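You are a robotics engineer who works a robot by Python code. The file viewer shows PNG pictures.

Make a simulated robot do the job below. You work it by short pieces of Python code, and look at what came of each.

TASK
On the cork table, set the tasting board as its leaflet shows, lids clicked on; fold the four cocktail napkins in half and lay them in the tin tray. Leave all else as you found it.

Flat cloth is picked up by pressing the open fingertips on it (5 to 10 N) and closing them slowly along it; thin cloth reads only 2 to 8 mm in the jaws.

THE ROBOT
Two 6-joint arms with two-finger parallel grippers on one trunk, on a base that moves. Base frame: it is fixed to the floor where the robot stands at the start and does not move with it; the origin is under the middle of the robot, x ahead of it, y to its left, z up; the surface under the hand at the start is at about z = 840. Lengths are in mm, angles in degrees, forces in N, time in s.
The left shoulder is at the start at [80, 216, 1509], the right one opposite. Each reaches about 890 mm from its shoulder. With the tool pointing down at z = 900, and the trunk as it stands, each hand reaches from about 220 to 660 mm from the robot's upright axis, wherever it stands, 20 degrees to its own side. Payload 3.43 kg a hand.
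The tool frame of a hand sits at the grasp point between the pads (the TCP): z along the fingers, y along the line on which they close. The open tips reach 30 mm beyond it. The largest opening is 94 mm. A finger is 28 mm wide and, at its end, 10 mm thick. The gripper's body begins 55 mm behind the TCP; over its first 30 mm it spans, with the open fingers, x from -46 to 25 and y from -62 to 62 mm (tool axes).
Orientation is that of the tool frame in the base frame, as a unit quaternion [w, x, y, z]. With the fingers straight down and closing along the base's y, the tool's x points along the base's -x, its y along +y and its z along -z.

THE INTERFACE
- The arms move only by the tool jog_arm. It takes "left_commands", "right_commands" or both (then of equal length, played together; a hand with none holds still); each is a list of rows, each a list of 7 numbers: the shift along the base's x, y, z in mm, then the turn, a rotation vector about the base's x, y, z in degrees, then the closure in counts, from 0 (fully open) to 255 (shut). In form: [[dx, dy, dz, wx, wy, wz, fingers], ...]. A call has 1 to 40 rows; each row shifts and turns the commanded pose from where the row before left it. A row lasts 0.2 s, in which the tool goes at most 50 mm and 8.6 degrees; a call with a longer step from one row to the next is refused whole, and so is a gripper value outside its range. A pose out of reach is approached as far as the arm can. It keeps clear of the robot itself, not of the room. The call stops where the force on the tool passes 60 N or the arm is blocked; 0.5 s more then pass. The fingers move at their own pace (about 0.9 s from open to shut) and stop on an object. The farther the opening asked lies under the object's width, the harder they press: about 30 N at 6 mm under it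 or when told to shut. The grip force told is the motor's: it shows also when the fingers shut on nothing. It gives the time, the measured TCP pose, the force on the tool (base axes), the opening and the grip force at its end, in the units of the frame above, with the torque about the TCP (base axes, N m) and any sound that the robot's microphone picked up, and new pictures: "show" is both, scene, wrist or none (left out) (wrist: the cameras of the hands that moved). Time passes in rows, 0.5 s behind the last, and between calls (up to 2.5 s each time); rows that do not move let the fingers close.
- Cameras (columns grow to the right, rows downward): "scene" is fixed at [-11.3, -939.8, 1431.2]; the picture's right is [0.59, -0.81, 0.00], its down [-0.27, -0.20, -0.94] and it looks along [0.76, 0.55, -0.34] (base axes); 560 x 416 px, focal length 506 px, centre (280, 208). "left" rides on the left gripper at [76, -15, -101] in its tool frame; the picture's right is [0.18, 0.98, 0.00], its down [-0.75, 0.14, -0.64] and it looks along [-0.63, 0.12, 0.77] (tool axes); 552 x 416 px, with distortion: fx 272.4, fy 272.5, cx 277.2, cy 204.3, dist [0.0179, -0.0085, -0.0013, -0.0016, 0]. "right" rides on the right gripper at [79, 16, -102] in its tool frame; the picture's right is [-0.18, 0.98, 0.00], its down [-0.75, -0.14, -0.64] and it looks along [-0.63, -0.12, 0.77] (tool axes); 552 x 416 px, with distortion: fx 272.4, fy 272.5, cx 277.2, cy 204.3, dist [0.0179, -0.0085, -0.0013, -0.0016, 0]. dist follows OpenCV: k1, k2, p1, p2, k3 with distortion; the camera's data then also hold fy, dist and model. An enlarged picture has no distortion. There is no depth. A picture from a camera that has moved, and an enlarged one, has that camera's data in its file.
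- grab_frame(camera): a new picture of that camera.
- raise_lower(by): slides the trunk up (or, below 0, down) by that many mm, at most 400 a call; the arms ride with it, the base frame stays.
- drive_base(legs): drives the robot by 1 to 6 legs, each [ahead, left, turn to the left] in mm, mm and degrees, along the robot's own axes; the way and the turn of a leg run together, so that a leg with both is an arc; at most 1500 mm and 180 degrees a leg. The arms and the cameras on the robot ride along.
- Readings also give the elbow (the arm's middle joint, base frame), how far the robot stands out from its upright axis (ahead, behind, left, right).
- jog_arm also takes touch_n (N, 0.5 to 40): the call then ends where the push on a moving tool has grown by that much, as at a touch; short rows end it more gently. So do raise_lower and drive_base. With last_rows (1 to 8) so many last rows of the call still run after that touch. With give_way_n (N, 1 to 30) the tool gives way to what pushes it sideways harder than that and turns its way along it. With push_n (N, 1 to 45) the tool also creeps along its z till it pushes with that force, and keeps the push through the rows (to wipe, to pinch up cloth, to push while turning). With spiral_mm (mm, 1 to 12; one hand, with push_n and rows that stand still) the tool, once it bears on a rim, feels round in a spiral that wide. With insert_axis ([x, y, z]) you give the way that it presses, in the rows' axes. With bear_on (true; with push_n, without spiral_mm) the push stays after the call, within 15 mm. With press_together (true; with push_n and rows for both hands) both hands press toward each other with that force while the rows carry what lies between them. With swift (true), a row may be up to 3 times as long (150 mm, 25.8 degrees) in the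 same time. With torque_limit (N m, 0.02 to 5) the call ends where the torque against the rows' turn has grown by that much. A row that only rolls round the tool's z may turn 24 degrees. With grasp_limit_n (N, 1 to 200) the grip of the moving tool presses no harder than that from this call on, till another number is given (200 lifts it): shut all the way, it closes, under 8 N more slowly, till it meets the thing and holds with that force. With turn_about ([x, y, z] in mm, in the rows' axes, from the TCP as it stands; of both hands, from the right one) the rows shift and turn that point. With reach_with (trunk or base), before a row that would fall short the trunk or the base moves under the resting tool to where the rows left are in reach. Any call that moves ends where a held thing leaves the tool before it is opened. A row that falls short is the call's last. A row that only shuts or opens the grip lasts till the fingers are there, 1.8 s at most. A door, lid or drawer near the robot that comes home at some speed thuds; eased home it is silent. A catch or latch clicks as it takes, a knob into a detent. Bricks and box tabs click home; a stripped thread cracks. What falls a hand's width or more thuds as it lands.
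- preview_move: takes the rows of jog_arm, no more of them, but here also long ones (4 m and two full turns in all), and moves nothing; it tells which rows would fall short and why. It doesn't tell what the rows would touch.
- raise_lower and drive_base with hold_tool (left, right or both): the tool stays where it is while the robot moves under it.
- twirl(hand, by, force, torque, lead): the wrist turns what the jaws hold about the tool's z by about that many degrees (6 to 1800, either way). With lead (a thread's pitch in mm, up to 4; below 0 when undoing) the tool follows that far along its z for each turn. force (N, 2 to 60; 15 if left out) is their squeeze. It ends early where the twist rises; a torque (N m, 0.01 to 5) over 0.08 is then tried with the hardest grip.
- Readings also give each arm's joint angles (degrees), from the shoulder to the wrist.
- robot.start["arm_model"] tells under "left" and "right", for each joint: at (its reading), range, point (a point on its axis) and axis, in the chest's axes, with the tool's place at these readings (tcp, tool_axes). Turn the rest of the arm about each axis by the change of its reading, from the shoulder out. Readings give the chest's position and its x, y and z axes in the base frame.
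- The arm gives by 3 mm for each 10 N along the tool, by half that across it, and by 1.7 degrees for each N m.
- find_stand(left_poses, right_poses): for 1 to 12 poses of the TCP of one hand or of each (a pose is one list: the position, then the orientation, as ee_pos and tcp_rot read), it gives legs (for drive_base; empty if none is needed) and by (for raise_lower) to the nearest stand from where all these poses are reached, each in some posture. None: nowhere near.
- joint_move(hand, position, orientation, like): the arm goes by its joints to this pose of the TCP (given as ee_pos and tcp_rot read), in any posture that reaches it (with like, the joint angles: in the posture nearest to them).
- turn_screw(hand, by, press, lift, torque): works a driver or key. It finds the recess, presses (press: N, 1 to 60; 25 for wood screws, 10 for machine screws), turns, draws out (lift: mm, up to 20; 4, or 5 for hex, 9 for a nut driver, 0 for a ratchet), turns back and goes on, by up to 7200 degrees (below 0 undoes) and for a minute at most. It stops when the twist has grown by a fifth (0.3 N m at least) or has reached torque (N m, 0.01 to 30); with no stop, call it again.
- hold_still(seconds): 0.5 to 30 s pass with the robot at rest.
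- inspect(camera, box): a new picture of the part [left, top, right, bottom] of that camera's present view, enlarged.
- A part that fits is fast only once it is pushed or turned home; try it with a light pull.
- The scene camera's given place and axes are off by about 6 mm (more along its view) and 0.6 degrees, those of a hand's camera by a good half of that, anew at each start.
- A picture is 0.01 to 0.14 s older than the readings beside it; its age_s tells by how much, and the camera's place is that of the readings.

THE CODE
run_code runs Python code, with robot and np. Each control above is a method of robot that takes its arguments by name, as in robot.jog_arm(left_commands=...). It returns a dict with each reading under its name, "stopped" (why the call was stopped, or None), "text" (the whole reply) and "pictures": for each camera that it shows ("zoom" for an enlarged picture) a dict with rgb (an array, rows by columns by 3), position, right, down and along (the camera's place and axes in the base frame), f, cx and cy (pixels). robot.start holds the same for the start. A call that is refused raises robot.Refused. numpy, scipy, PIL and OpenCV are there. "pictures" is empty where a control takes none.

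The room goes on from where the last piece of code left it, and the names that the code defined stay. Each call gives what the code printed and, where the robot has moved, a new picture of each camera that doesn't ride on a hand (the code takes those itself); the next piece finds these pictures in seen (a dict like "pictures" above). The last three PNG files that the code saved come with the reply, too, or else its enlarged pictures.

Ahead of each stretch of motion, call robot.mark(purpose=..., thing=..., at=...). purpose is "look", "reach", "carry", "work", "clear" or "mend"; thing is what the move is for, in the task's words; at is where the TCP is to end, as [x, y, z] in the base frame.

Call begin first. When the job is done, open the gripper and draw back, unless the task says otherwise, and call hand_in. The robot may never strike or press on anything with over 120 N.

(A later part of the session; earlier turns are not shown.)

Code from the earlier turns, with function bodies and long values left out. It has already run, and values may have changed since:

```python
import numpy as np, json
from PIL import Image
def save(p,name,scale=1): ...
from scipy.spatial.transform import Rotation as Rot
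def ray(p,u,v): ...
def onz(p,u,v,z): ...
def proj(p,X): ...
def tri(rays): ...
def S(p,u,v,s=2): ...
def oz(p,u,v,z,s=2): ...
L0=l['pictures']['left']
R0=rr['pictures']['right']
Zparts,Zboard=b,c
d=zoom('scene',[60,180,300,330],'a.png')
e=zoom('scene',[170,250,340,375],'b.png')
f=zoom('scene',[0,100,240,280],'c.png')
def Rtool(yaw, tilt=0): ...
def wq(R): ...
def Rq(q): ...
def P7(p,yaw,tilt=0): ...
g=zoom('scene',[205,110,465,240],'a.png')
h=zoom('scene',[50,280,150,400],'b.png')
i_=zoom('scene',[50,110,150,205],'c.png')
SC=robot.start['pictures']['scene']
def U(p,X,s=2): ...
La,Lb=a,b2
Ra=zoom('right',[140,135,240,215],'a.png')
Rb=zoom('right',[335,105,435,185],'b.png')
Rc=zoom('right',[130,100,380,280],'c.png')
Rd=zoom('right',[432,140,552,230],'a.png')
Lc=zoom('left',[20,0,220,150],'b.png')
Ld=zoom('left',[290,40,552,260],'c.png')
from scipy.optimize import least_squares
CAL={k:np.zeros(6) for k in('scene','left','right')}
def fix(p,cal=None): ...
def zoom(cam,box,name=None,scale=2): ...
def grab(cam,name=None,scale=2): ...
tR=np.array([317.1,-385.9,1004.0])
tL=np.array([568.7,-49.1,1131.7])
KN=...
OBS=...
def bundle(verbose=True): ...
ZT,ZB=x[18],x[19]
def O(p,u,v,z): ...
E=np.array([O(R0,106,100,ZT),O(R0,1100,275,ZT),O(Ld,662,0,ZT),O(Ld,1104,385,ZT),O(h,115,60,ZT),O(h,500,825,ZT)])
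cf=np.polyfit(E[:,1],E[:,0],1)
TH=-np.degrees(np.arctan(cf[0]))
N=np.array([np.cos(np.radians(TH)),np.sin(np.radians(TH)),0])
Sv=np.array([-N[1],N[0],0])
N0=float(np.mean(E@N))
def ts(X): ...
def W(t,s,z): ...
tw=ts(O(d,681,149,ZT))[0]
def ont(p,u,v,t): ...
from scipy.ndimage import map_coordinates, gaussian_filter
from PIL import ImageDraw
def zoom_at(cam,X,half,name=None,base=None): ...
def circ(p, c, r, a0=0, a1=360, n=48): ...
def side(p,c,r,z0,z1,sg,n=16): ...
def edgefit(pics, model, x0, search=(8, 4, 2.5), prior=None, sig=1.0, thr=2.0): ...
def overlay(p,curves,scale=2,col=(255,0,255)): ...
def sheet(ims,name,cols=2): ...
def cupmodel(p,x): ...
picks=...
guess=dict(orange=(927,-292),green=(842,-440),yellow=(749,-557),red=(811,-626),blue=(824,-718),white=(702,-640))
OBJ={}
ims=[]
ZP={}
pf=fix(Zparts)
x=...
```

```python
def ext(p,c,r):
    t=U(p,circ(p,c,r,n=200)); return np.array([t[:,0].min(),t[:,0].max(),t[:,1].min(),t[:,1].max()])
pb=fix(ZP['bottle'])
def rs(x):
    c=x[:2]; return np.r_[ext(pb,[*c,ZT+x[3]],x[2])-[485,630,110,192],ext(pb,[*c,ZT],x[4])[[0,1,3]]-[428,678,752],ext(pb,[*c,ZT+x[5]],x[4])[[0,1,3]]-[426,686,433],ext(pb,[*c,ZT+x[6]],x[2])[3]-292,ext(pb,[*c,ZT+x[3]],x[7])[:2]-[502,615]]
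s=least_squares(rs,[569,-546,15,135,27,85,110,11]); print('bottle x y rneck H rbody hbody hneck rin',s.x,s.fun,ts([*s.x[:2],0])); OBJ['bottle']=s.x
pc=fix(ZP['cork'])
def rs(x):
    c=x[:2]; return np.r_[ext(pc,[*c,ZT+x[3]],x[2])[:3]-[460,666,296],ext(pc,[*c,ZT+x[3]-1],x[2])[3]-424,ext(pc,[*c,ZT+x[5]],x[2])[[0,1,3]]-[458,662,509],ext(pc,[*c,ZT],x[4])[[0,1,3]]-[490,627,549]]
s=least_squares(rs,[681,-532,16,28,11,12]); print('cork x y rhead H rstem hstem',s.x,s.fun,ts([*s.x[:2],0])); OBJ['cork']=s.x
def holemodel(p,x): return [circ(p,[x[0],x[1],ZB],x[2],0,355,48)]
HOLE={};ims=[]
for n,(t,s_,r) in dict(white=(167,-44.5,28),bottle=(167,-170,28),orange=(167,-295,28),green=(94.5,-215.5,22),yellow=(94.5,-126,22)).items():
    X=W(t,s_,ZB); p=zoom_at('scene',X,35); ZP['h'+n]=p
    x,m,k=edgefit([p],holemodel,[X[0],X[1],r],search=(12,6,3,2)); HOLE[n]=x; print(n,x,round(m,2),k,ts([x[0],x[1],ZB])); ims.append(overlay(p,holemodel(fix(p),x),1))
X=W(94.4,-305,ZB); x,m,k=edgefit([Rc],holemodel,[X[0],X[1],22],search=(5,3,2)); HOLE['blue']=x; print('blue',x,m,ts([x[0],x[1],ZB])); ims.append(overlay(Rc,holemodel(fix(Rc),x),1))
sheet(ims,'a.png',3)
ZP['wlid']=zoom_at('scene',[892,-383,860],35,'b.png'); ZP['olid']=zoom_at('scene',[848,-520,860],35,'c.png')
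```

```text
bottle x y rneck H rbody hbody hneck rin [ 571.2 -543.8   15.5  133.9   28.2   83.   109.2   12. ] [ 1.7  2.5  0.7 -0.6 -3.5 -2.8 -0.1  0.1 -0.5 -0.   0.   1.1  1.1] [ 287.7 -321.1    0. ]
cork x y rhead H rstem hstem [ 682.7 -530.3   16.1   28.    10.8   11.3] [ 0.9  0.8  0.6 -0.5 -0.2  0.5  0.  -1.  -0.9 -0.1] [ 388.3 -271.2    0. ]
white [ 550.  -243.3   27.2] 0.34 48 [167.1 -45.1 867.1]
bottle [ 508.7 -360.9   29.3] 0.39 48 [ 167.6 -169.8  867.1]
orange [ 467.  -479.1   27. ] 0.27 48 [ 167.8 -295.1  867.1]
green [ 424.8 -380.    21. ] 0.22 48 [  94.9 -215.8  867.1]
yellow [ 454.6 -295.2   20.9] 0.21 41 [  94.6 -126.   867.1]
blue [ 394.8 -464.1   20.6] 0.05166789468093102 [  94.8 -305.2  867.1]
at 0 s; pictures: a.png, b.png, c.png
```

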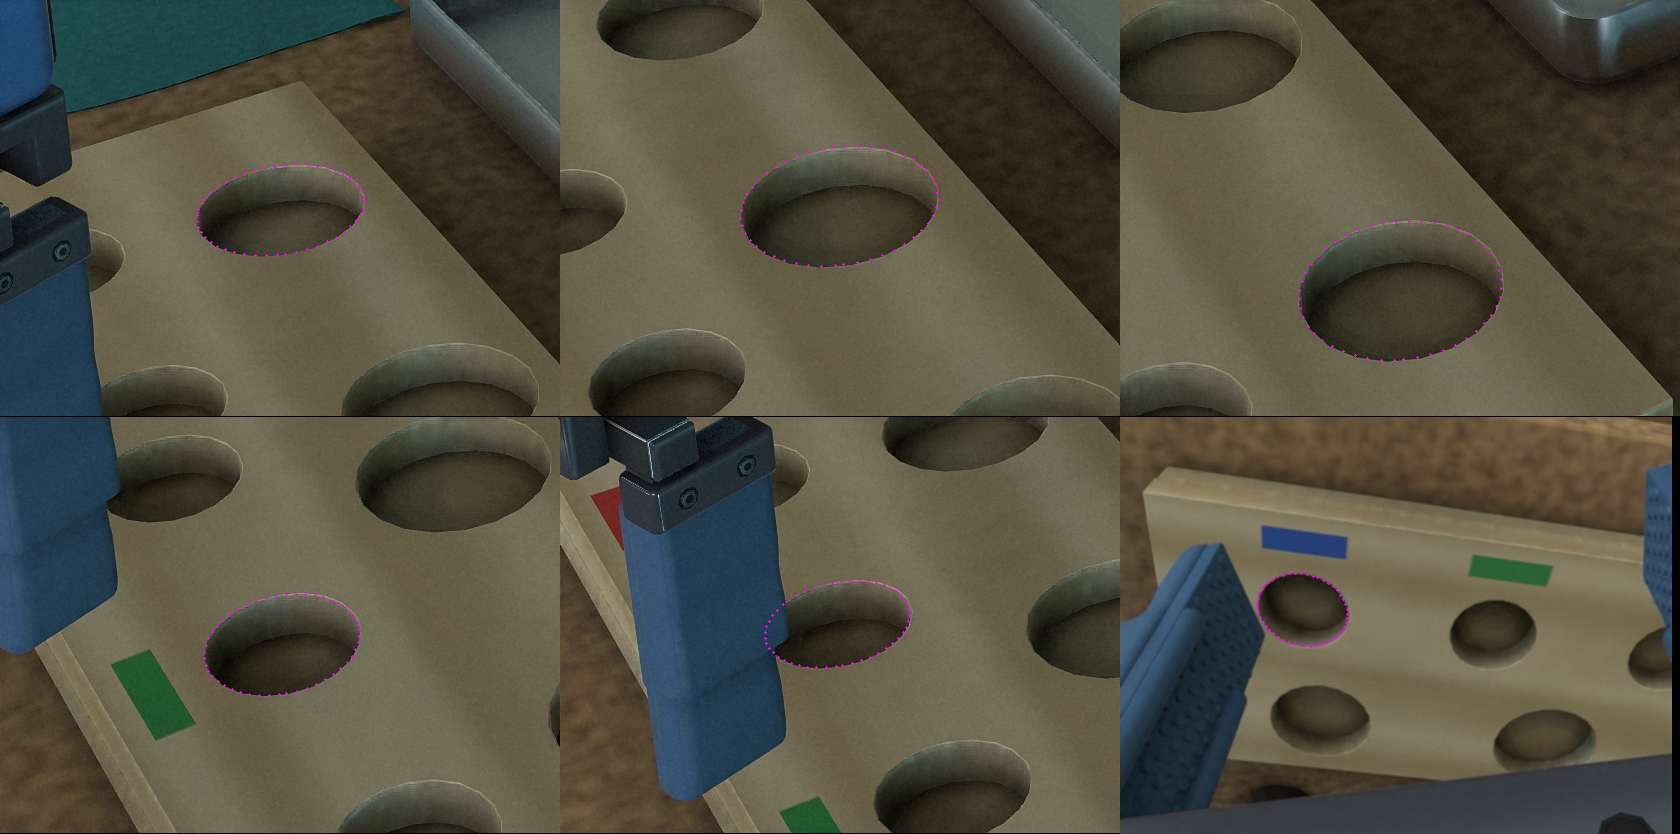

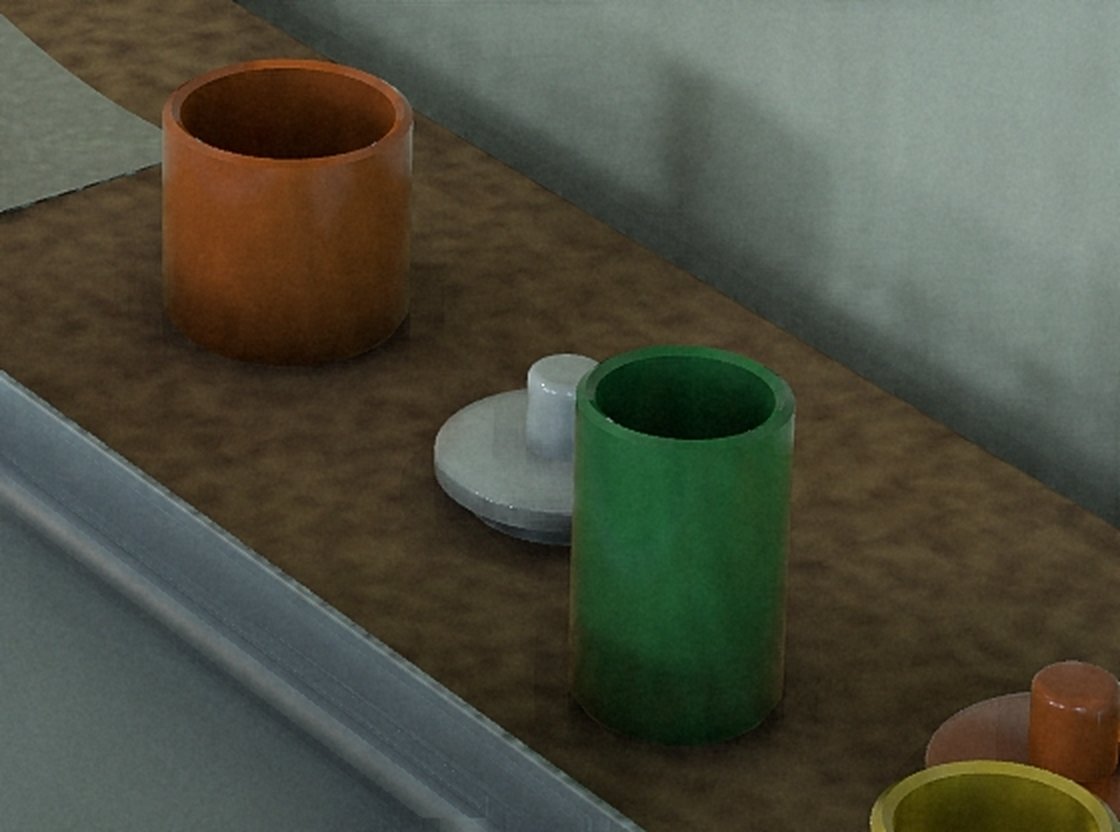

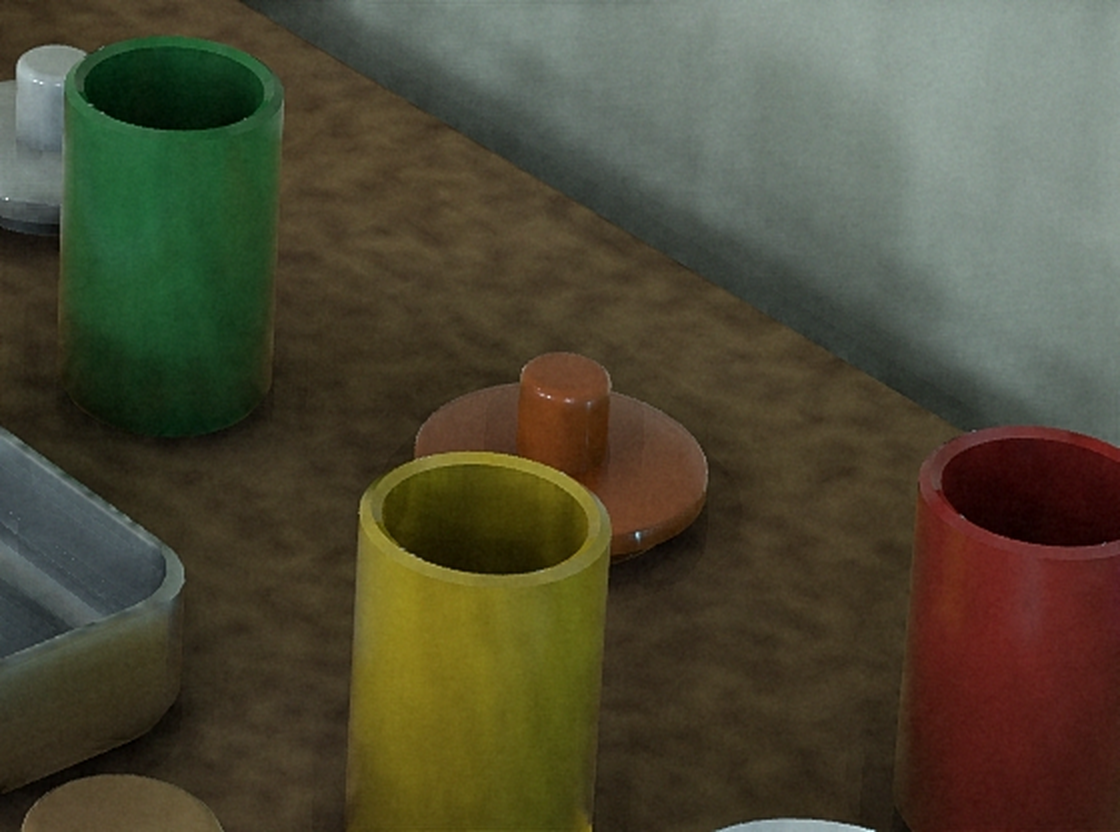

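```python
pw=fix(ZP['wlid']);po=fix(ZP['olid'])
def rs(x):
    cw,co=x[:2],x[2:4]; rk,H,rd,hd,hp,rp=x[4:10]
    return np.r_[ext(pw,[*cw,ZT+H],rk)[[0,2]]-[528,353],ext(pw,[*cw,ZT+hd],rd)[[0,3]]-[434,514],ext(pw,[*cw,ZT+hp],rd)[3]-532,ext(pw,[*cw,ZT],rp)[3]-546,ext(pw,[*cw,ZT+hd],rk)[3]-460,
      ext(po,[*co,ZT+H],rk)[:3]-[521,612,351],ext(po,[*co,ZT+hd],rd)[:2]-[415,709],ext(po,[*co,ZT+hd],rd)[2]-382,ext(po,[*co,ZT+hp],rd)[3]-559,(rp-21.5)*10]
s=least_squares(rs,[892,-383,848,-520,8,30,26,12,8,21.5]); print(s.x,s.fun,ts([*s.x[:2],0]),ts([*s.x[2:4],0])); OBJ['wlid']=s.x[:2];OBJ['olid']=s.x[2:4]
x,m,k=edgefit([ZP['hbottle']],lambda p,x:[circ(p,[*HOLE['bottle'][:2],x[0]],HOLE['bottle'][2],120,240,24)],[854],search=(10,4)); print('hole floor',x)
print('cam in scene',U(fix(i_),fix(L0)['position']))
AM=robot.start['arm_model']
def fk(hand,q):
    m=AM[hand]; R=np.eye(3); t=np.zeros(3); pts=[]
    for j in range(7):
        pj=R@np.array(m['point'][j])+t; pts.append(pj)
        if j==2: continue
        Rj=Rot.from_rotvec(np.array(m['axis'][j])*np.radians(q[j]-m['at'][j])).as_matrix()
        p0=np.array(m['point'][j]); t=t+R@(p0-Rj@p0); R=R@Rj
    return R@np.array(m['tcp'])+t, R@np.array(m['tool_axes']).T, pts
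print(fk('right',AM['right']['at'])[1].round(2).tolist())
IDX=[0,1,3,4,5,6]
def ik(hand,p,R,chest,head,q0=None):
    m=AM[hand]; Rc_=Rot.from_euler('z',head,degrees=True); pl=Rc_.inv().apply(np.asarray(p)-chest); Rl=(Rc_.inv()*R).as_matrix()
    q=np.array(m['at'] if q0 is None else q0,float); lo=np.array(m['range'])[IDX,0]; hi=np.array(m['range'])[IDX,1]
    def rs(x):
        qq=q.copy(); qq[IDX]=x; t,Rr,_=fk(hand,qq); return np.r_[t-pl,200*Rot.from_matrix(Rr@Rl.T).as_rotvec()]
    s=least_squares(rs,np.clip(q[IDX],lo+.1,hi-.1),bounds=(lo,hi),max_nfev=60); q[IDX]=s.x
    pts=[Rc_.apply(x)+chest for x in fk(hand,q)[2]]
    return q,float(np.linalg.norm(s.fun)),pts
def test(hand,t,s_,z,yaw,tilt,st,label=''):
    q,er,pts=ik(hand,W(t,s_,z),Rtool(TH+yaw,tilt),W(*st[:3]),TH+(st[3] if len(st)>3 else 0))
    print(f'{label:9s}',hand[0],'err%.0f'%er,np.round(q[IDX]).astype(int),'elbow',np.round(ts(pts[3])).astype(int),'wrist',np.round(ts(pts[5])).astype(int))
for st in ([-200,-170,1390],[-230,-170,1330]):
    print(st)
    test('right',288,-321,985,0,0,st,'bottle');test('right',167,-170,1020,0,0,st,'bottleH');test('right',388,-271,885,0,0,st,'cork');test('right',167,-170,1030,0,0,st,'corkH')
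    test('right',584,-398,905,0,30,st,'blue');test('right',95,-305,915,0,30,st,'blueH');test('right',95,-305,915,40,30,st,'blueH')
    test('right',541,-317,905,0,30,st,'red');test('right',95,-36,915,60,30,st,'redH')
    test('left',538,35,890,0,30,st,'orange');test('left',167,-295,900,-50,30,st,'orangeH')
    test('left',536,-62,885,0,30,st,'wlid');test('left',167,-45,935,0,30,st,'wlidH')
    test('left',509,-131,905,-10,30,st,'green');test('left',95,-216,915,-50,30,st,'greenH')
```

```text
[ 894.9 -382.4  849.  -519.6    7.9   27.1   26.2   10.4    5.7   21.5] [ 0.4 -1.5 -0.4 -3.4  0.   0.   4.9  1.2 -0.5  1.4 -0.6 -0.1 -1.4 -0.  -0. ] [538.7 -60.8   0. ] [ 541.4 -205.4    0. ]
hole floor [853.]
cam in scene [[147.8 180.6]]
[[-1.0, 0.0, 0.0], [0.0, 1.0, -0.0], [-0.0, -0.0, -1.0]]
[-200, -170, 1390]
bottle    r err26 [  -9   11  110    0 -115    9] elbow [ -17 -369 1041] wrist [ 271 -324 1174]
bottleH   r err52 [ -37    1  126    0 -115   37] elbow [ -85 -359 1029] wrist [ 134 -195 1192]
cork      r err0 [-13  28  70   0 -97  13] elbow [  76 -341 1087] wrist [ 388 -271 1090]
corkH     r err57 [ -37    1  128    0 -115   37] elbow [ -86 -360 1029] wrist [ 131 -197 1199]
blue      r err0 [  1  49  30   1 -49  -2] elbow [ 177 -392 1180] wrist [ 482 -398 1083]
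blueH     r err0 [-36 -36 136 -17 -75  36] elbow [-267 -491 1074] wrist [  -7 -305 1093]
blueH     r err0 [ -6 -36 136  17 -75 -35] elbow [-301 -405 1075] wrist [  17 -371 1093]
red       r err0 [ -7  37  53  -4 -60   8] elbow [ 123 -356 1121] wrist [ 439 -317 1083]
redH      r err0 [-58  -7 115   1 -79  -2] elbow [-123 -390 1026] wrist [  44 -125 1093]
orange    l err0 [ -1  35  53  -1 -58   1] elbow [ 119   41 1116] wrist [ 436   35 1068]
orangeH   l err0 [-50  -2 107   0 -76   0] elbow [-103   25 1027] wrist [ 101 -216 1078]
wlid      l err0 [-11  38  48  -7 -56  13] elbow [ 126   -2 1126] wrist [ 433  -62 1063]
wlidH     l err0 [-26 -23 132 -13 -82  25] elbow [-215   92 1042] wrist [  64  -45 1113]
green     l err0 [-17  34  58  -4 -62   8] elbow [ 103  -21 1110] wrist [ 408 -113 1083]
greenH    l err0 [-51 -18 125   0 -77   1] elbow [-170  106 1034] wrist [  29 -137 1093]
[-230, -170, 1330]
bottle    r err54 [  -8   16  112    0 -115    8] elbow [ -16 -366  992] wrist [ 255 -326 1156]
bottleH   r err82 [ -34    5  129    0 -115   34] elbow [ -91 -346  973] wrist [ 117 -204 1170]
cork      r err0 [ -12   34   70    0 -104   12] elbow [  78 -337 1050] wrist [ 388 -271 1090]
corkH     r err87 [ -34    6  130    0 -115   34] elbow [ -91 -345  973] wrist [ 114 -206 1176]
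blue      r err0 [  1  56  27   1 -53  -1] elbow [ 171 -392 1159] wrist [ 482 -398 1083]
blueH     r err0 [-29 -28 143 -14 -88  27] elbow [-273 -454  994] wrist [  -7 -305 1093]
blueH     r err0 [ -5 -28 143  17 -90 -31] elbow [-286 -397  992] wrist [  17 -371 1093]
red       r err0 [ -7  43  53  -4 -66   7] elbow [ 121 -354 1089] wrist [ 439 -317 1083]
redH      r err0 [-53  -1 121   3 -90  -6] elbow [-132 -361  967] wrist [  44 -125 1093]
orange    l err0 [ -1  41  53  -1 -64   1] elbow [ 116   41 1082] wrist [ 436   35 1068]
orangeH   l err0 [-46   4 112   2 -86  -3] elbow [-108    1  971] wrist [ 101 -216 1078]
wlid      l err0 [-10  43  48  -6 -62  12] elbow [ 120   -4 1091] wrist [ 433  -62 1063]
wlidH     l err0 [-23 -14 137 -11 -95  19] elbow [-199   66  970] wrist [  64  -45 1113]
green     l err0 [-16  40  58  -3 -68   6] elbow [ 101  -26 1076] wrist [ 408 -113 1083]
greenH    l err0 [-46 -12 131   2 -90  -4] elbow [-177   73  968] wrist [  29 -137 1093]
at 0 s; pictures: none, as the robot has not moved
```

```python
print('leg1 foot',ts(O(R0,462,20,0)),'leg2 foot',ts(O(R0,1012,137,0)))
Re=zoom('right',[100,0,300,150],'a.png'); Rf=zoom('right',[402,0,552,112],'b.png'); Sg=zoom('scene',[0,230,140,416],'c.png')
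import time
def probe(t,s_,z=1000):
    t0=time.time()
    r=robot.find_stand(right_poses=[P7(W(t,s_,z),TH,30)]); 
    if r.get('legs') is None: print(t,s_,'None'); return
    p=np.zeros(3); hd=0
    for lg in r['legs']:
        p=p+Rot.from_euler('z',hd,degrees=True).apply([lg[0],lg[1],0]); hd+=lg[2]
    print((t,s_),r['legs'],r['by'],'->ts',ts(p)[:2],'rel head',round(hd-TH),round(time.time()-t0,1))
for t,s_ in((640,-400),(680,-400),(720,-400),(700,-600),(600,-700),(500,-800),(700,-200),(750,-200)): probe(t,s_,950)
```

```text
leg1 foot [  33.6 -397.1    0. ] leg2 foot [ 46.2 615.4   0. ]
(640, -400) [[225.0, -150.0, 0.0], [0.0, 0.0, 15.0]] -300.0 ->ts [-170.4  -66. ] rel head 35 0.6
(680, -400) [[225.0, -150.0, 0.0], [0.0, 0.0, 15.0]] -300.0 ->ts [-170.4  -66. ] rel head 35 0.6
(720, -400) [[450.0, -900.0, 0.0], [0.0, 0.0, 30.0]] 0.0 ->ts [ 292.7 -697.4] rel head 50 0.6
(700, -600) [[375.0, -900.0, 0.0]] 0.0 ->ts [ 222.1 -722.5] rel head 20 0.6
(600, -700) [[225.0, -900.0, 0.0]] 0.0 ->ts [  80.7 -772.7] rel head 20 0.6
(500, -800) [[0.0, -750.0, 0.0]] -100.0 ->ts [-181.5 -706.7] rel head 20 0.5
(700, -200) [[225.0, -150.0, 0.0], [0.0, 0.0, 30.0]] -300.0 ->ts [-170.4  -66. ] rel head 50 0.7
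(750, -200) [[225.0, -150.0, 0.0], [0.0, 0.0, 30.0]] -300.0 ->ts [-170.4  -66. ] rel head 50 0.6
at 0 s; pictures: scene, a.png, b.png, c.png
```

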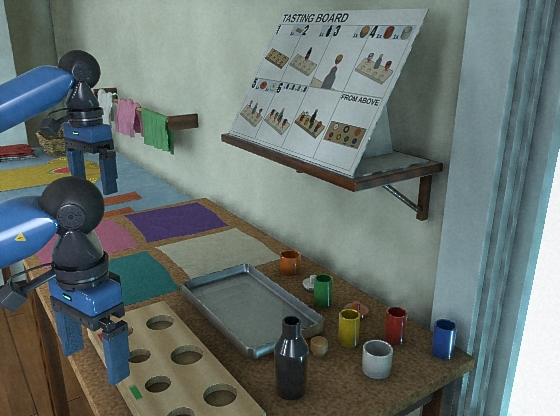

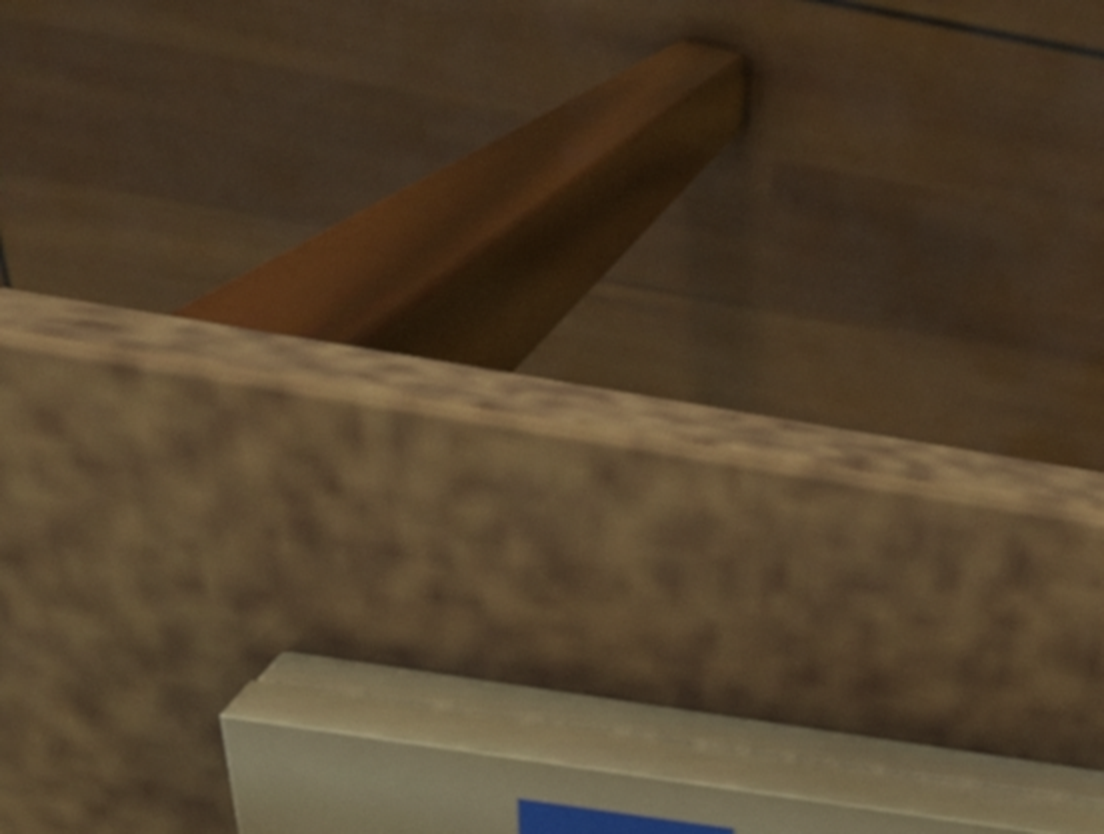

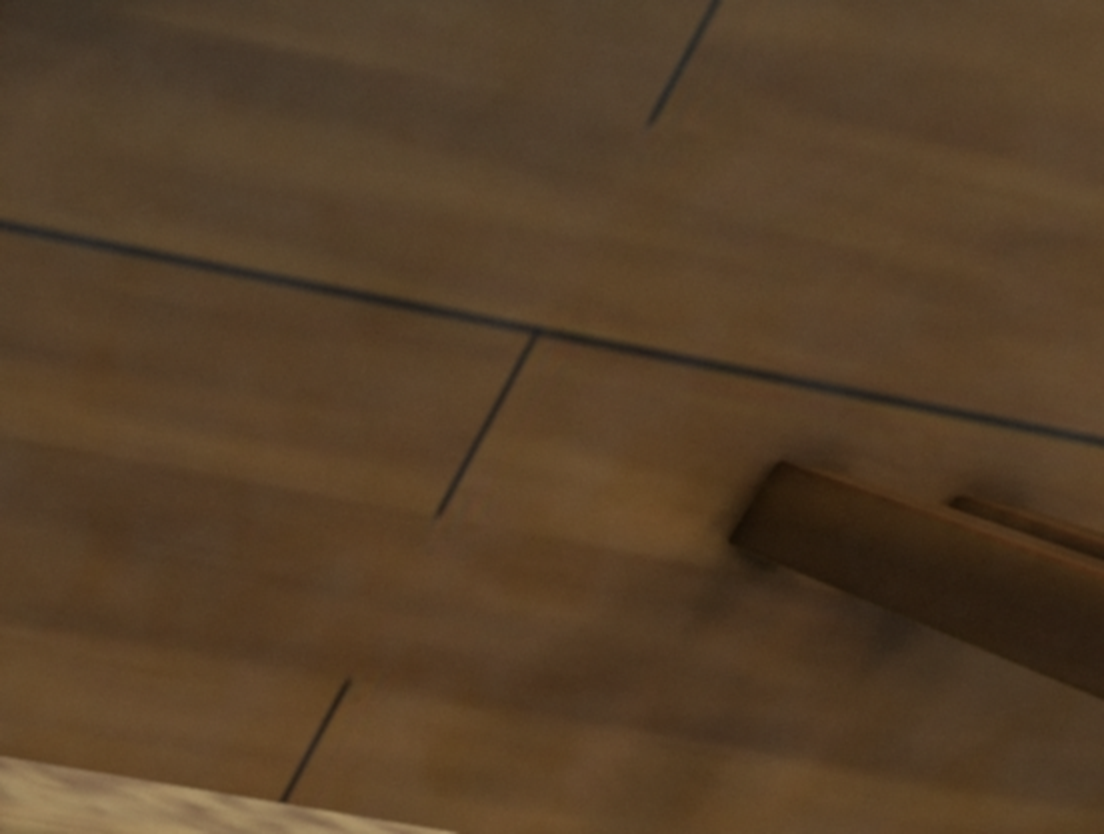

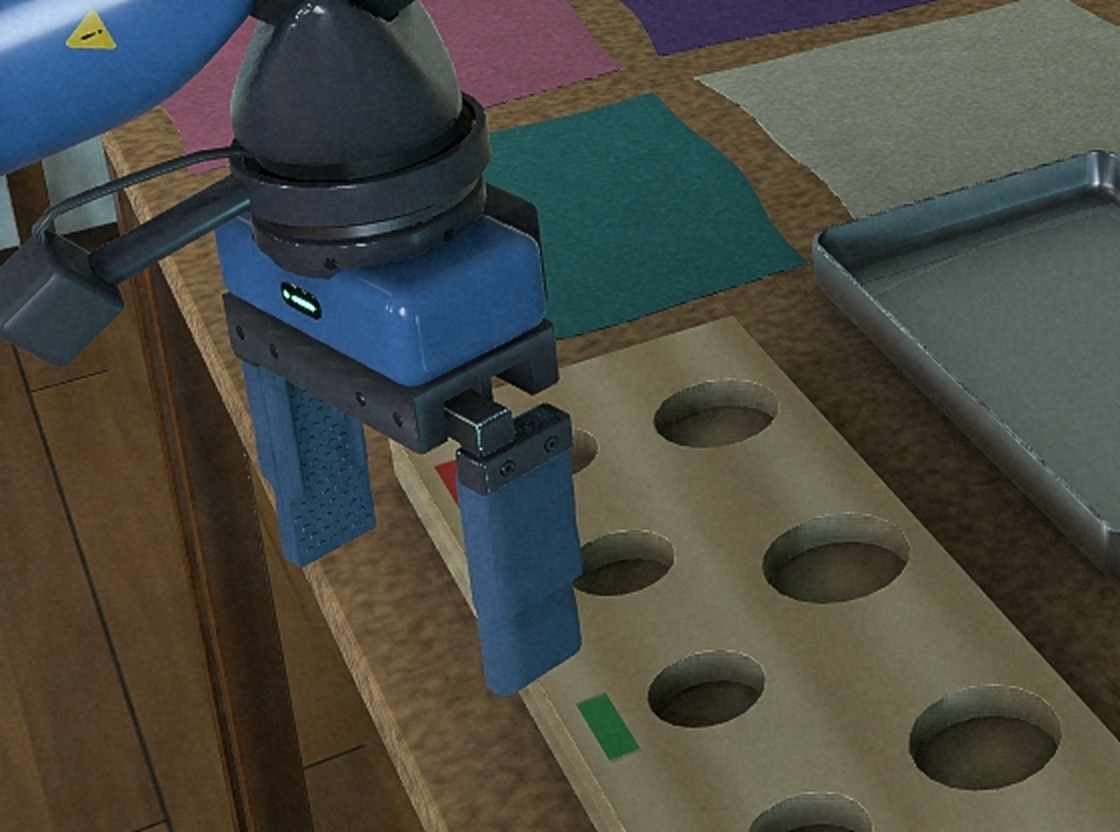

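```python
from scipy.spatial.transform import Slerp
ST=dict(robot.start); FING={'left':0,'right':0}
def upd(r):
    for k,v in r.items():
        if k not in('pictures',): ST[k]=v
    return r
def pose(hand): return np.array(ST[hand+'_ee_pos'],float),Rq(ST[hand+'_tcp_rot'])
def cnt(w): return float(np.clip((93.8-w)/93.8*255,0,255))
def RT(yaw,tilt=0,roll=0): return Rtool(TH+yaw,tilt)*Rot.from_euler('x',roll,degrees=True)
def dense(p0,R0_,f0,wps,rad=45):
    # wps: (pos,R,finger[,corner radius]); returns densely sampled path with rounded corners
    P=[np.asarray(p0,float)]+[np.asarray(w[0],float) for w in wps]; Rs=[R0_]+[w[1] for w in wps]; F=[f0]+[w[2] for w in wps]
    rr_=[0]+[(w[3] if len(w)>3 else rad) for w in wps]
    L=[max(np.linalg.norm(P[i+1]-P[i]),np.degrees((Rs[i+1]*Rs[i].inv()).magnitude())*5.8,1e-3) for i in range(len(P)-1)]
    C=np.r_[0,np.cumsum(L)]; sl=Slerp(C,Rot.concatenate(Rs)); P=np.array(P)
    u=np.linspace(0,C[-1],max(int(C[-1]),20)); X=np.stack([np.interp(u,C,P[:,k]) for k in range(3)],1)
    for i in range(1,len(P)-1):
        r=min(rr_[i],L[i-1]*.5,L[i]*.5)
        if r<=0: continue
        m=np.abs(u-C[i])<r; a_=(u[m]-C[i]+r)/(2*r); A=P[i]+(P[i-1]-P[i])*r/L[i-1]; B=P[i]+(P[i+1]-P[i])*r/L[i]
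        X[m]=np.outer((1-a_)**2,A)+np.outer(2*a_*(1-a_),P[i])+np.outer(a_**2,B)
    return u,X,sl,np.interp(u,C,F)
def profile(L,v,acc,n=None):
    # trapezoid in mm per row; returns fractions
    T=(L/v+v/acc) if L>v*v/acc else 2*np.sqrt(L/acc); ta=min(v/acc,T/2); vp=L/(T-ta)
    n=n or max(1,int(np.ceil(T))); tt=np.arange(1,n+1)/n*T
    return np.where(tt<ta,.5*vp/ta*tt**2,np.where(tt>T-ta,L-.5*vp/ta*(T-tt)**2,vp*(tt-ta/2)))/L
def plan(hand,wps,v=42,acc=14,n=None,start=None):
    p0,R0_=start or pose(hand); u,X,sl,F=dense(p0,R0_,FING[hand],wps)
    uu=np.clip(profile(u[-1],v,acc,n)*u[-1],0,u[-1])
    return [(np.array([np.interp(a_,u,X[:,k]) for k in range(3)]),sl([a_])[0],float(np.interp(a_,u,F))) for a_ in uu]
def rows_of(hand,path,start=None):
    p,R=start or pose(hand); rows=[]
    for q,Q,f_ in path:
        rows.append([*map(float,q-p),*map(float,np.degrees((Q*R.inv()).as_rotvec())),float(round(f_))]); p,R=q,Q
    return rows
def brief(r):
    print('t=%.1f'%r['time_s'],'stopped:',r['stopped'])
    for hd in('left','right'):
        if hd+'_ee_pos' in r: print(' ',hd,'ts',ts(r[hd+'_ee_pos']),'F',r[hd+'_force'],'w',r[hd+'_gripper_width'],'g',r[hd+'_finger_force'],'q',np.round(np.array(r[hd+'_joint angles'])[IDX]).astype(int))
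    known=('time_s','left_','right_','trunk','robot x','stands','chest')
    for ln in r['text'].split('\n'):
        if not ln.startswith(known): print('  >',ln)
def go(right=None,left=None,v=42,acc=14,hold=0,**kw):
    ps={hd:plan(hd,w,v,acc) for hd,w in(('right',right),('left',left)) if w}
    n=max(len(p) for p in ps.values())
    ps={hd:plan(hd,w,v,acc,n) for hd,w in(('right',right),('left',left)) if w}
    args={}
    for hd,p in ps.items():
        rw=rows_of(hd,p); rw+=[[0,0,0,0,0,0,rw[-1][6]]]*hold; args[hd+'_commands']=rw; FING[hd]=rw[-1][6]
    r=upd(robot.jog_arm(**args,**kw)); brief(r); return r
def mark(purpose,thing,at): robot.mark(purpose=purpose,thing=thing,at=[float(round(x,1)) for x in at])
# clearance model, in table axes
CYL={'bottle':[(287.7,-321.1,28.2,841,935),(287.7,-321.1,22,935,950),(287.7,-321.1,16,950,975)],'cork':[(388.3,-271.2,16,841,869)],'orange':[(538.5,35.1,26,841,887)],'white':[(445.3,-364.9,26,841,887)],
 'green':[(509,-131.5,20,841,902)],'yellow':[(460,-272.6,20,841,902)],'red':[(541,-317,20,841,902)],'blue':[(584.3,-398,20,841,902)],'wlid':[(538.7,-60.8,26,841,852),(538.7,-60.8,8,852,869)],'olid':[(541.4,-205.4,26,841,852),(541.4,-205.4,8,852,869)]}
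BOX={'table':(0,626,-440,657,810,841),'board':(48,208,-378,38,841,867),'shelf':(400,640,-328,135,1168,1195),'leaflet':(415,640,-315,125,1195,1500),'wall':(628,700,-1500,1500,0,2000),'bracket':(590,640,-315,-285,1065,1170),'bracket2':(590,640,80,115,1065,1170),
 'trayN':(263,269,-226,84,841,869),'trayF':(440,446,-226,84,841,869),'trayL':(263,446,78,84,841,869),'trayR':(263,446,-226,-220,841,869)}
def gpts(hand,w):
    pts=[];lab=[]
    def box(x0,x1,y0,y1,z0,z1,l_,st=12):
        for x in np.linspace(x0,x1,int((x1-x0)/st)+2):
            for y in np.linspace(y0,y1,int((y1-y0)/st)+2):
                for z in np.linspace(z0,z1,int((z1-z0)/st)+2): pts.append((x,y,z));lab.append(l_)
    for sg in(1,-1):
        box(-14,14,*sorted((sg*w/2,sg*(w/2+10))),10,30,'tip'); box(-14,14,*sorted((sg*w/2,sg*(w/2+16))),-55,10,'finger')
    box(-46,25,-62,62,-85,-55,'body'); box(-46,30,-55,55,-135,-85,'body')
    cy=16 if hand=='right' else -15; box(62,104,cy-20,cy+20,-130,-85,'cam')
    return np.array(pts),np.array(lab)
def sdf(P,skip=()):
    out={}
    for n,cs in CYL.items():
        if n in skip: continue
        ds=[]
        for t,s_,r,z0,z1 in cs:
            a_=np.hypot(P[:,0]-t,P[:,1]-s_)-r; b_=np.maximum(z0-P[:,2],P[:,2]-z1); ds.append(np.hypot(np.maximum(a_,0),np.maximum(b_,0))+np.minimum(np.maximum(a_,b_),0))
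        out[n]=np.min(ds,0)
    for n,bx in BOX.items():
        if n in skip: continue
        q=np.maximum(np.array(bx[::2])-P,P-np.array(bx[1::2])); out[n]=np.linalg.norm(np.maximum(q,0),axis=1)+np.minimum(q.max(1),0)
    return out
def stand():
    ax=np.array(ST['chest axes']); return np.array(ST['chest position'],float),float(np.degrees(np.arctan2(ax[0][1],ax[0][0])))
def check(hand,path,skip=(),held=None,st=None,lim=25,w=None,label=''):
    ch,hd=st or stand(); q=ST[hand+'_joint angles']; best={}; worst=0; qs=[]
    for k,(p,R,f_) in enumerate(path):
        q,er,pts=ik(hand,p,R,ch,hd,q); worst=max(worst,er); qs.append(q[IDX].copy())
        G,lab=gpts(hand,w if w is not None else 93.8*(1-f_/255)); P=list(R.apply(G)+p); rad=[0]*len(P); lab=list(lab)
        for A,B,r0,r1,l_ in((pts[5],p-R.apply([0,0,135]),42,40,'wrist'),(pts[5],pts[3],42,55,'forearm'),(pts[3],pts[1],58,58,'upper')):
            for a_ in np.linspace(0,1,14): P.append(A+(B-A)*a_);rad.append(r0+(r1-r0)*a_);lab.append(l_)
        if held is not None:
            for X in R.apply(held)+p: P.append(X);rad.append(0);lab.append('held')
        lab=np.array(lab)
        for n,dv in sdf(ts(np.array(P)),skip).items():
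            dv=dv-np.array(rad)
            for l_ in set(lab):
                m=dv[lab==l_].min()
                if m<best.get((n,l_),(1e9,))[0]: best[(n,l_)]=(m,k)
    qs=np.array(qs)
    print(label,'n',len(path),'ikerr %.0f'%worst,'qmin',qs.min(0).round().astype(int),'qmax',qs.max(0).round().astype(int),'|',', '.join(f'{n}/{l_} {m:.0f}@{k}' for (n,l_),(m,k) in sorted(best.items(),key=lambda z:z[1]) if m<lim))
def tcp_for(t,s_,ztip,yaw,tilt=30,fwd=7):
    # ztip: height of the lowest finger corner; the part's axis lies fwd ahead of the TCP
    a_=np.radians(tilt); return W(t-fwd*np.cos(np.radians(yaw)),s_-fwd*np.sin(np.radians(yaw)),ztip+30*np.cos(a_)+14*np.sin(a_))
STP=(W(-185,-30,1373),TH)
for n,t,s_,zt,yaw,w in [('bottle',287.7,-321,898,-5,76),('cork',388.3,-271,854,-3,50),('white',445.3,-365,864,-10,72),('orange',538.5,35,864,20,72),('wlid',538.7,-61,854,15,40),('olid',541.4,-205,854,0,40),('green',509,-131.5,879,10,60),('yellow',460,-272.6,879,0,60),('red',541,-317,879,-5,60),('blue',584.3,-398,879,-10,60)]:
    check('right',[(tcp_for(t,s_,zt,yaw),RT(yaw,30),cnt(w))],skip=(n,),st=STP,label=n,lim=40)
sv=dict(CYL); CYL['bottle']=[(167.5,-170,28.2,853,947),(167.5,-170,22,947,962),(167.5,-170,16,962,1004)]
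for n,t,s_,zt,yaw,w in [('bottle',167.5,-170,910,10,76),('cork',167.5,-170,990,10,50),('white',167,-45,876,15,72),('orange',167.8,-295,876,-5,72),('wlid',167,-45,905,15,40),('green',95,-216,891,0,60),('yellow',95,-126,891,15,60),('red',95,-36,891,30,60),('blue',95,-305,891,-10,60)]:
    check('right',[(tcp_for(t,s_,zt,yaw),RT(yaw,30),cnt(w))],st=STP,label=n+'H',lim=40)
CYL=sv
```

```text
bottle n 1 ikerr 0 qmin [ 13  -8 123   4 -85  -7] qmax [ 13  -8 123   4 -85  -7] | 
cork n 1 ikerr 0 qmin [  3   5 100   0 -75   0] qmax [  3   5 100   0 -75   0] | bottle/body -4@0, trayR/finger 4@0, trayR/tip 10@0, bottle/wrist 13@0, table/tip 13@0, bottle/cam 23@0, bottle/finger 25@0, table/finger 30@0, trayF/tip 32@0, yellow/tip 36@0
white n 1 ikerr 0 qmin [ 13  16  87   1 -74  -3] qmax [ 13  16  87   1 -74  -3] | bottle/cam -8@0, yellow/finger 22@0, table/tip 23@0, yellow/tip 28@0
orange n 1 ikerr 0 qmin [-24  44  40  -3 -55   5] qmax [-24  44  40  -3 -55   5] | table/tip 23@0, wlid/tip 29@0, wlid/finger 34@0, shelf/forearm 39@0
wlid n 1 ikerr 0 qmin [-16  36  54  -1 -60   1] qmax [-16  36  54  -1 -60   1] | green/finger 9@0, table/tip 13@0, green/body 20@0, green/tip 25@0, table/finger 30@0, orange/finger 33@0, orange/tip 37@0
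olid n 1 ikerr 0 qmin [ -4  31  62  -2 -64   5] qmax [ -4  31  62  -2 -64   5] | table/tip 13@0, green/finger 18@0, yellow/body 21@0, green/body 21@0, green/tip 27@0, table/finger 30@0, yellow/finger 35@0
green n 1 ikerr 0 qmin [-11  27  74   0 -71   1] qmax [-11  27  74   0 -71   1] | olid/tip 33@0, wlid/tip 34@0, shelf/wrist 36@0, shelf/forearm 36@0, table/tip 38@0
yellow n 1 ikerr 0 qmin [  3  17  89   2 -76  -3] qmax [  3  17  89   2 -76  -3] | trayF/tip 16@0, trayR/tip 16@0, white/finger 22@0, bottle/cam 25@0, white/tip 27@0, trayF/finger 27@0, trayR/finger 27@0, table/tip 38@0
red n 1 ikerr 0 qmin [  7  32  66   1 -68  -2] qmax [  7  32  66   1 -68  -2] | blue/tip 28@0, blue/finger 32@0, shelf/forearm 36@0, shelf/wrist 36@0, table/tip 38@0
blue n 1 ikerr 0 qmin [ 13  45  42   2 -57  -3] qmax [ 13  45  42   2 -57  -3] | wall/tip 17@0, red/finger 25@0, shelf/forearm 25@0, wall/finger 26@0, wall/body 28@0, red/tip 33@0, table/tip 38@0
bottleH n 1 ikerr 0 qmin [-19 -27 140  -4 -83   8] qmax [-19 -27 140  -4 -83   8] | bottle/body 0@0, bottle/tip 10@0, bottle/finger 10@0
corkH n 1 ikerr 21 qmin [ -19  -17  147   -5 -102    7] qmax [ -19  -17  147   -5 -102    7] | bottle/tip 9@0, bottle/finger 13@0
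whiteH n 1 ikerr 0 qmin [-46 -17 127 -15 -83  29] qmax [-46 -17 127 -15 -83  29] | board/tip 9@0, board/finger 26@0, bottle/body 32@0, table/tip 35@0
orangeH n 1 ikerr 0 qmin [ 14 -30 135   4 -75  -9] qmax [ 14 -30 135   4 -75  -9] | board/tip 9@0, board/finger 26@0, table/tip 35@0, bottle/body 39@0
wlidH n 1 ikerr 0 qmin [-46 -16 131 -15 -89  28] qmax [-46 -16 131 -15 -89  28] | board/tip 38@0
greenH n 1 ikerr 0 qmin [-18 -44 143  -9 -71  19] qmax [-18 -44 143  -9 -71  19] | board/tip 24@0, bottle/tip 25@0, bottle/finger 34@0
yellowH n 1 ikerr 0 qmin [-44 -36 141 -14 -78  29] qmax [-44 -36 141 -14 -78  29] | bottle/tip 16@0, bottle/finger 23@0, board/tip 24@0, bottle/body 37@0
redH n 1 ikerr 0 qmin [-56 -26 135 -13 -82  24] qmax [-56 -26 135 -13 -82  24] | board/tip 24@0
blueH n 1 ikerr 0 qmin [ 24 -43 143   7 -71 -14] qmax [ 24 -43 143   7 -71 -14] | board/tip 24@0
at 0 s; pictures: none, as the robot has not moved
```

```python
tgt=np.array([330,235,1050.])
wp=[(tgt,Rtool(0,0),0)]
check('left',plan('left',wp),label='park')
pv=robot.preview_move(left_commands=rows_of('left',plan('left',wp))); print(pv['text'])
D=W(-180,-25,0)[:2]-np.array([0.3,-0.1]); th=np.radians(TH)
leg=Rot.from_euler('z',-th/2).apply([*D,0])[:2]/np.sinc(th/2/np.pi); print(D,leg)
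mark('clear','left hand clear of the shelf',tgt)
r=go(left=wp)
```

```text
park n 13 ikerr 23 qmin [ -28  -14   78    0 -115   -4] qmax [   4   36  130    0 -114   28] | 
left hand would fall short: row 3, 4, 5, 6, 7, 8, 9, 10, 11, 12 (row 3: joint 5 at its end (1 is at the shoulder); short by 31.0 mm and 0.0 degrees; no clear posture reaches the last pose from here; it does with the base 100.0 mm ahead and 0.0 to the left; it does with the tool turned by [11.0, -11.0, 0.0] degrees about the base axes; with reach_with the robot looks for a place from which the rows are in reach)
[ 229.3 -108. ] [245.6 -67.8]
t=1.1 stopped: None
  left ts [ 101.1  155.7 1125.1] F [-0.4, 0.1, -0.7] w 93.8 g 0.2 q [ -28   34   82    0 -115   28]
  right ts [  -4.1 -257.6 1003.6] F [0.5, -0.2, 0.1] w 93.8 g 0.0 q [  36   -9  117    0 -108  -36]
  > left hand out of reach, approached as far as the arm can: row 3 (row 3: joint 5 at its end (1 is at the shoulder); short by 31.0 mm and 0.0 degrees)
  > left joints allow a turn about the tool's z of: [200.0, -140.0]
at 1 s; pictures: scene
```

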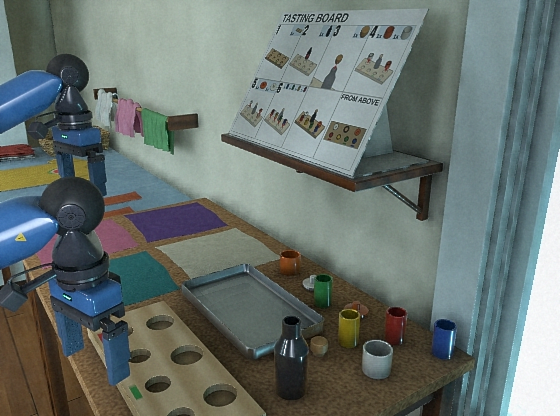

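```python
def go(right=None,left=None,v=42,acc=14,hold=0,force=False,**kw):
    ps={hd:plan(hd,w,v,acc) for hd,w in(('right',right),('left',left)) if w}
    n=max(len(p) for p in ps.values())
    ps={hd:plan(hd,w,v,acc,n) for hd,w in(('right',right),('left',left)) if w}
    args={}
    for hd,p in ps.items():
        rw=rows_of(hd,p); rw+=[[0,0,0,0,0,0,rw[-1][6]]]*hold; args[hd+'_commands']=rw
    pv=robot.preview_move(**args)
    if 'short' in pv['text'].replace('no row','') and 'would fall short' in pv['text'] and not force: raise RuntimeError('PREVIEW '+pv['text'])
    for hd in ps: FING[hd]=args[hd+'_commands'][-1][6]
    r=upd(robot.jog_arm(**args,**kw)); brief(r); return r
tgt=np.array([340,235,1045.])
wp=[(np.array([450,95,1075.]),Rtool(0,12),0),(tgt,Rtool(0,15),0)]
check('left',plan('left',wp),label='park')
pv=robot.preview_move(left_commands=rows_of('left',plan('left',wp))); print(pv['text'],{k:v for k,v in pv.items() if k not in('text','pictures')})
```

```text
park n 12 ikerr 3 qmin [ -27  -22   83   -4 -115   -5] qmax [  5  32 134   1 -97  27] | 
every row is in reach {'stopped': None, 'every row is in reach': ''}
at 1 s; pictures: scene
```

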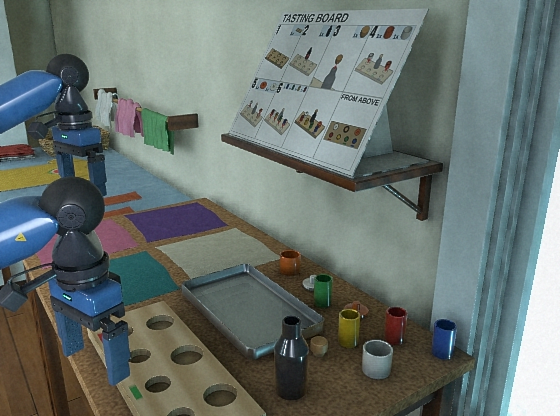

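```python
mark('clear','left hand clear of the shelf',tgt)
r=go(left=wp); print(r['left_ee_pos'],r['chest position'])
if r['stopped'] is None and np.linalg.norm(np.array(r['left_ee_pos'])-tgt)<40:
    mark('reach','bottle',W(137,-411,1004))
    r=upd(robot.drive_base(legs=[[float(leg[0]),float(leg[1]),float(TH)]])); brief(r)
    print(r['text']); print(ts(stand()[0]),stand()[1]-TH)
    R1=grab('right','a.png'); L1=grab('left','b.png')
```

```text
t=4.0 stopped: None
  left ts [-191.2  335.8 1045.2] F [-0.4, -0.5, -0.8] w 93.8 g 0.1 q [  6 -22 134   2 -97  -5]
  right ts [  -4.5 -257.4 1003.7] F [0.3, 0.3, 0.4] w 93.8 g 0.0 q [  36   -9  117    0 -108  -36]
  > left joints allow a turn about the tool's z of: [160.0, -170.0]
[339.9, 235.6, 1045.2] [0.2, 0.0, 1508.4]
t=6.7 stopped: None
  left ts [ 157.6  216.6 1045.7] F [-0.9, -1.2, 0.5] w 93.8 g 0.0 q [  6 -22 134   2 -97  -5]
  right ts [ 140.9 -405.  1004.5] F [0.7, -0.5, -0.1] w 93.8 g 0.0 q [  36   -9  117    0 -108  -36]
time_s: 6.7
left_ee_pos: [628.6, 6.5, 1045.7]
left_tcp_rot: [0.131, 0.164, 0.977, -0.023]
left_force: [-0.9, -1.2, 0.5]
left_torque: [0.33, -0.02, 0.23]
left_gripper_width: 93.8
left_finger_force: 0.0
left_joint angles: [5.6, -22.0, 0.0, 134.0, 1.6, -96.9, -5.2]
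left_elbow: [279.0, 95.0, 1159.0]
right_ee_pos: [404.8, -573.6, 1004.5]
right_tcp_rot: [0.001, 0.165, 0.986, -0.001]
right_force: [0.7, -0.5, -0.1]
right_torque: [0.17, 0.0, -0.01]
right_gripper_width: 93.8
right_finger_force: 0.0
right_joint angles: [35.6, -9.2, 0.0, 117.4, -0.1, -108.2, -35.6]
right_elbow: [225.0, -319.0, 1145.0]
trunk travel left (down, up): [-840.0, 0.0]
robot x, y, heading: [230.1, -107.1, -18.9]
stands out: [370.0, 390.0, 360.0, 450.0]
chest position: [230.1, -105.0, 1508.4]
chest axes: [[0.9455, -0.3257, 0.0017], [0.3257, 0.9455, -0.0005], [-0.0015, 0.001, 1.0]]
[-180.6  -21.9 1508.4] 0.5509065174623409
at 7 s; pictures: scene, a.png, b.png
```

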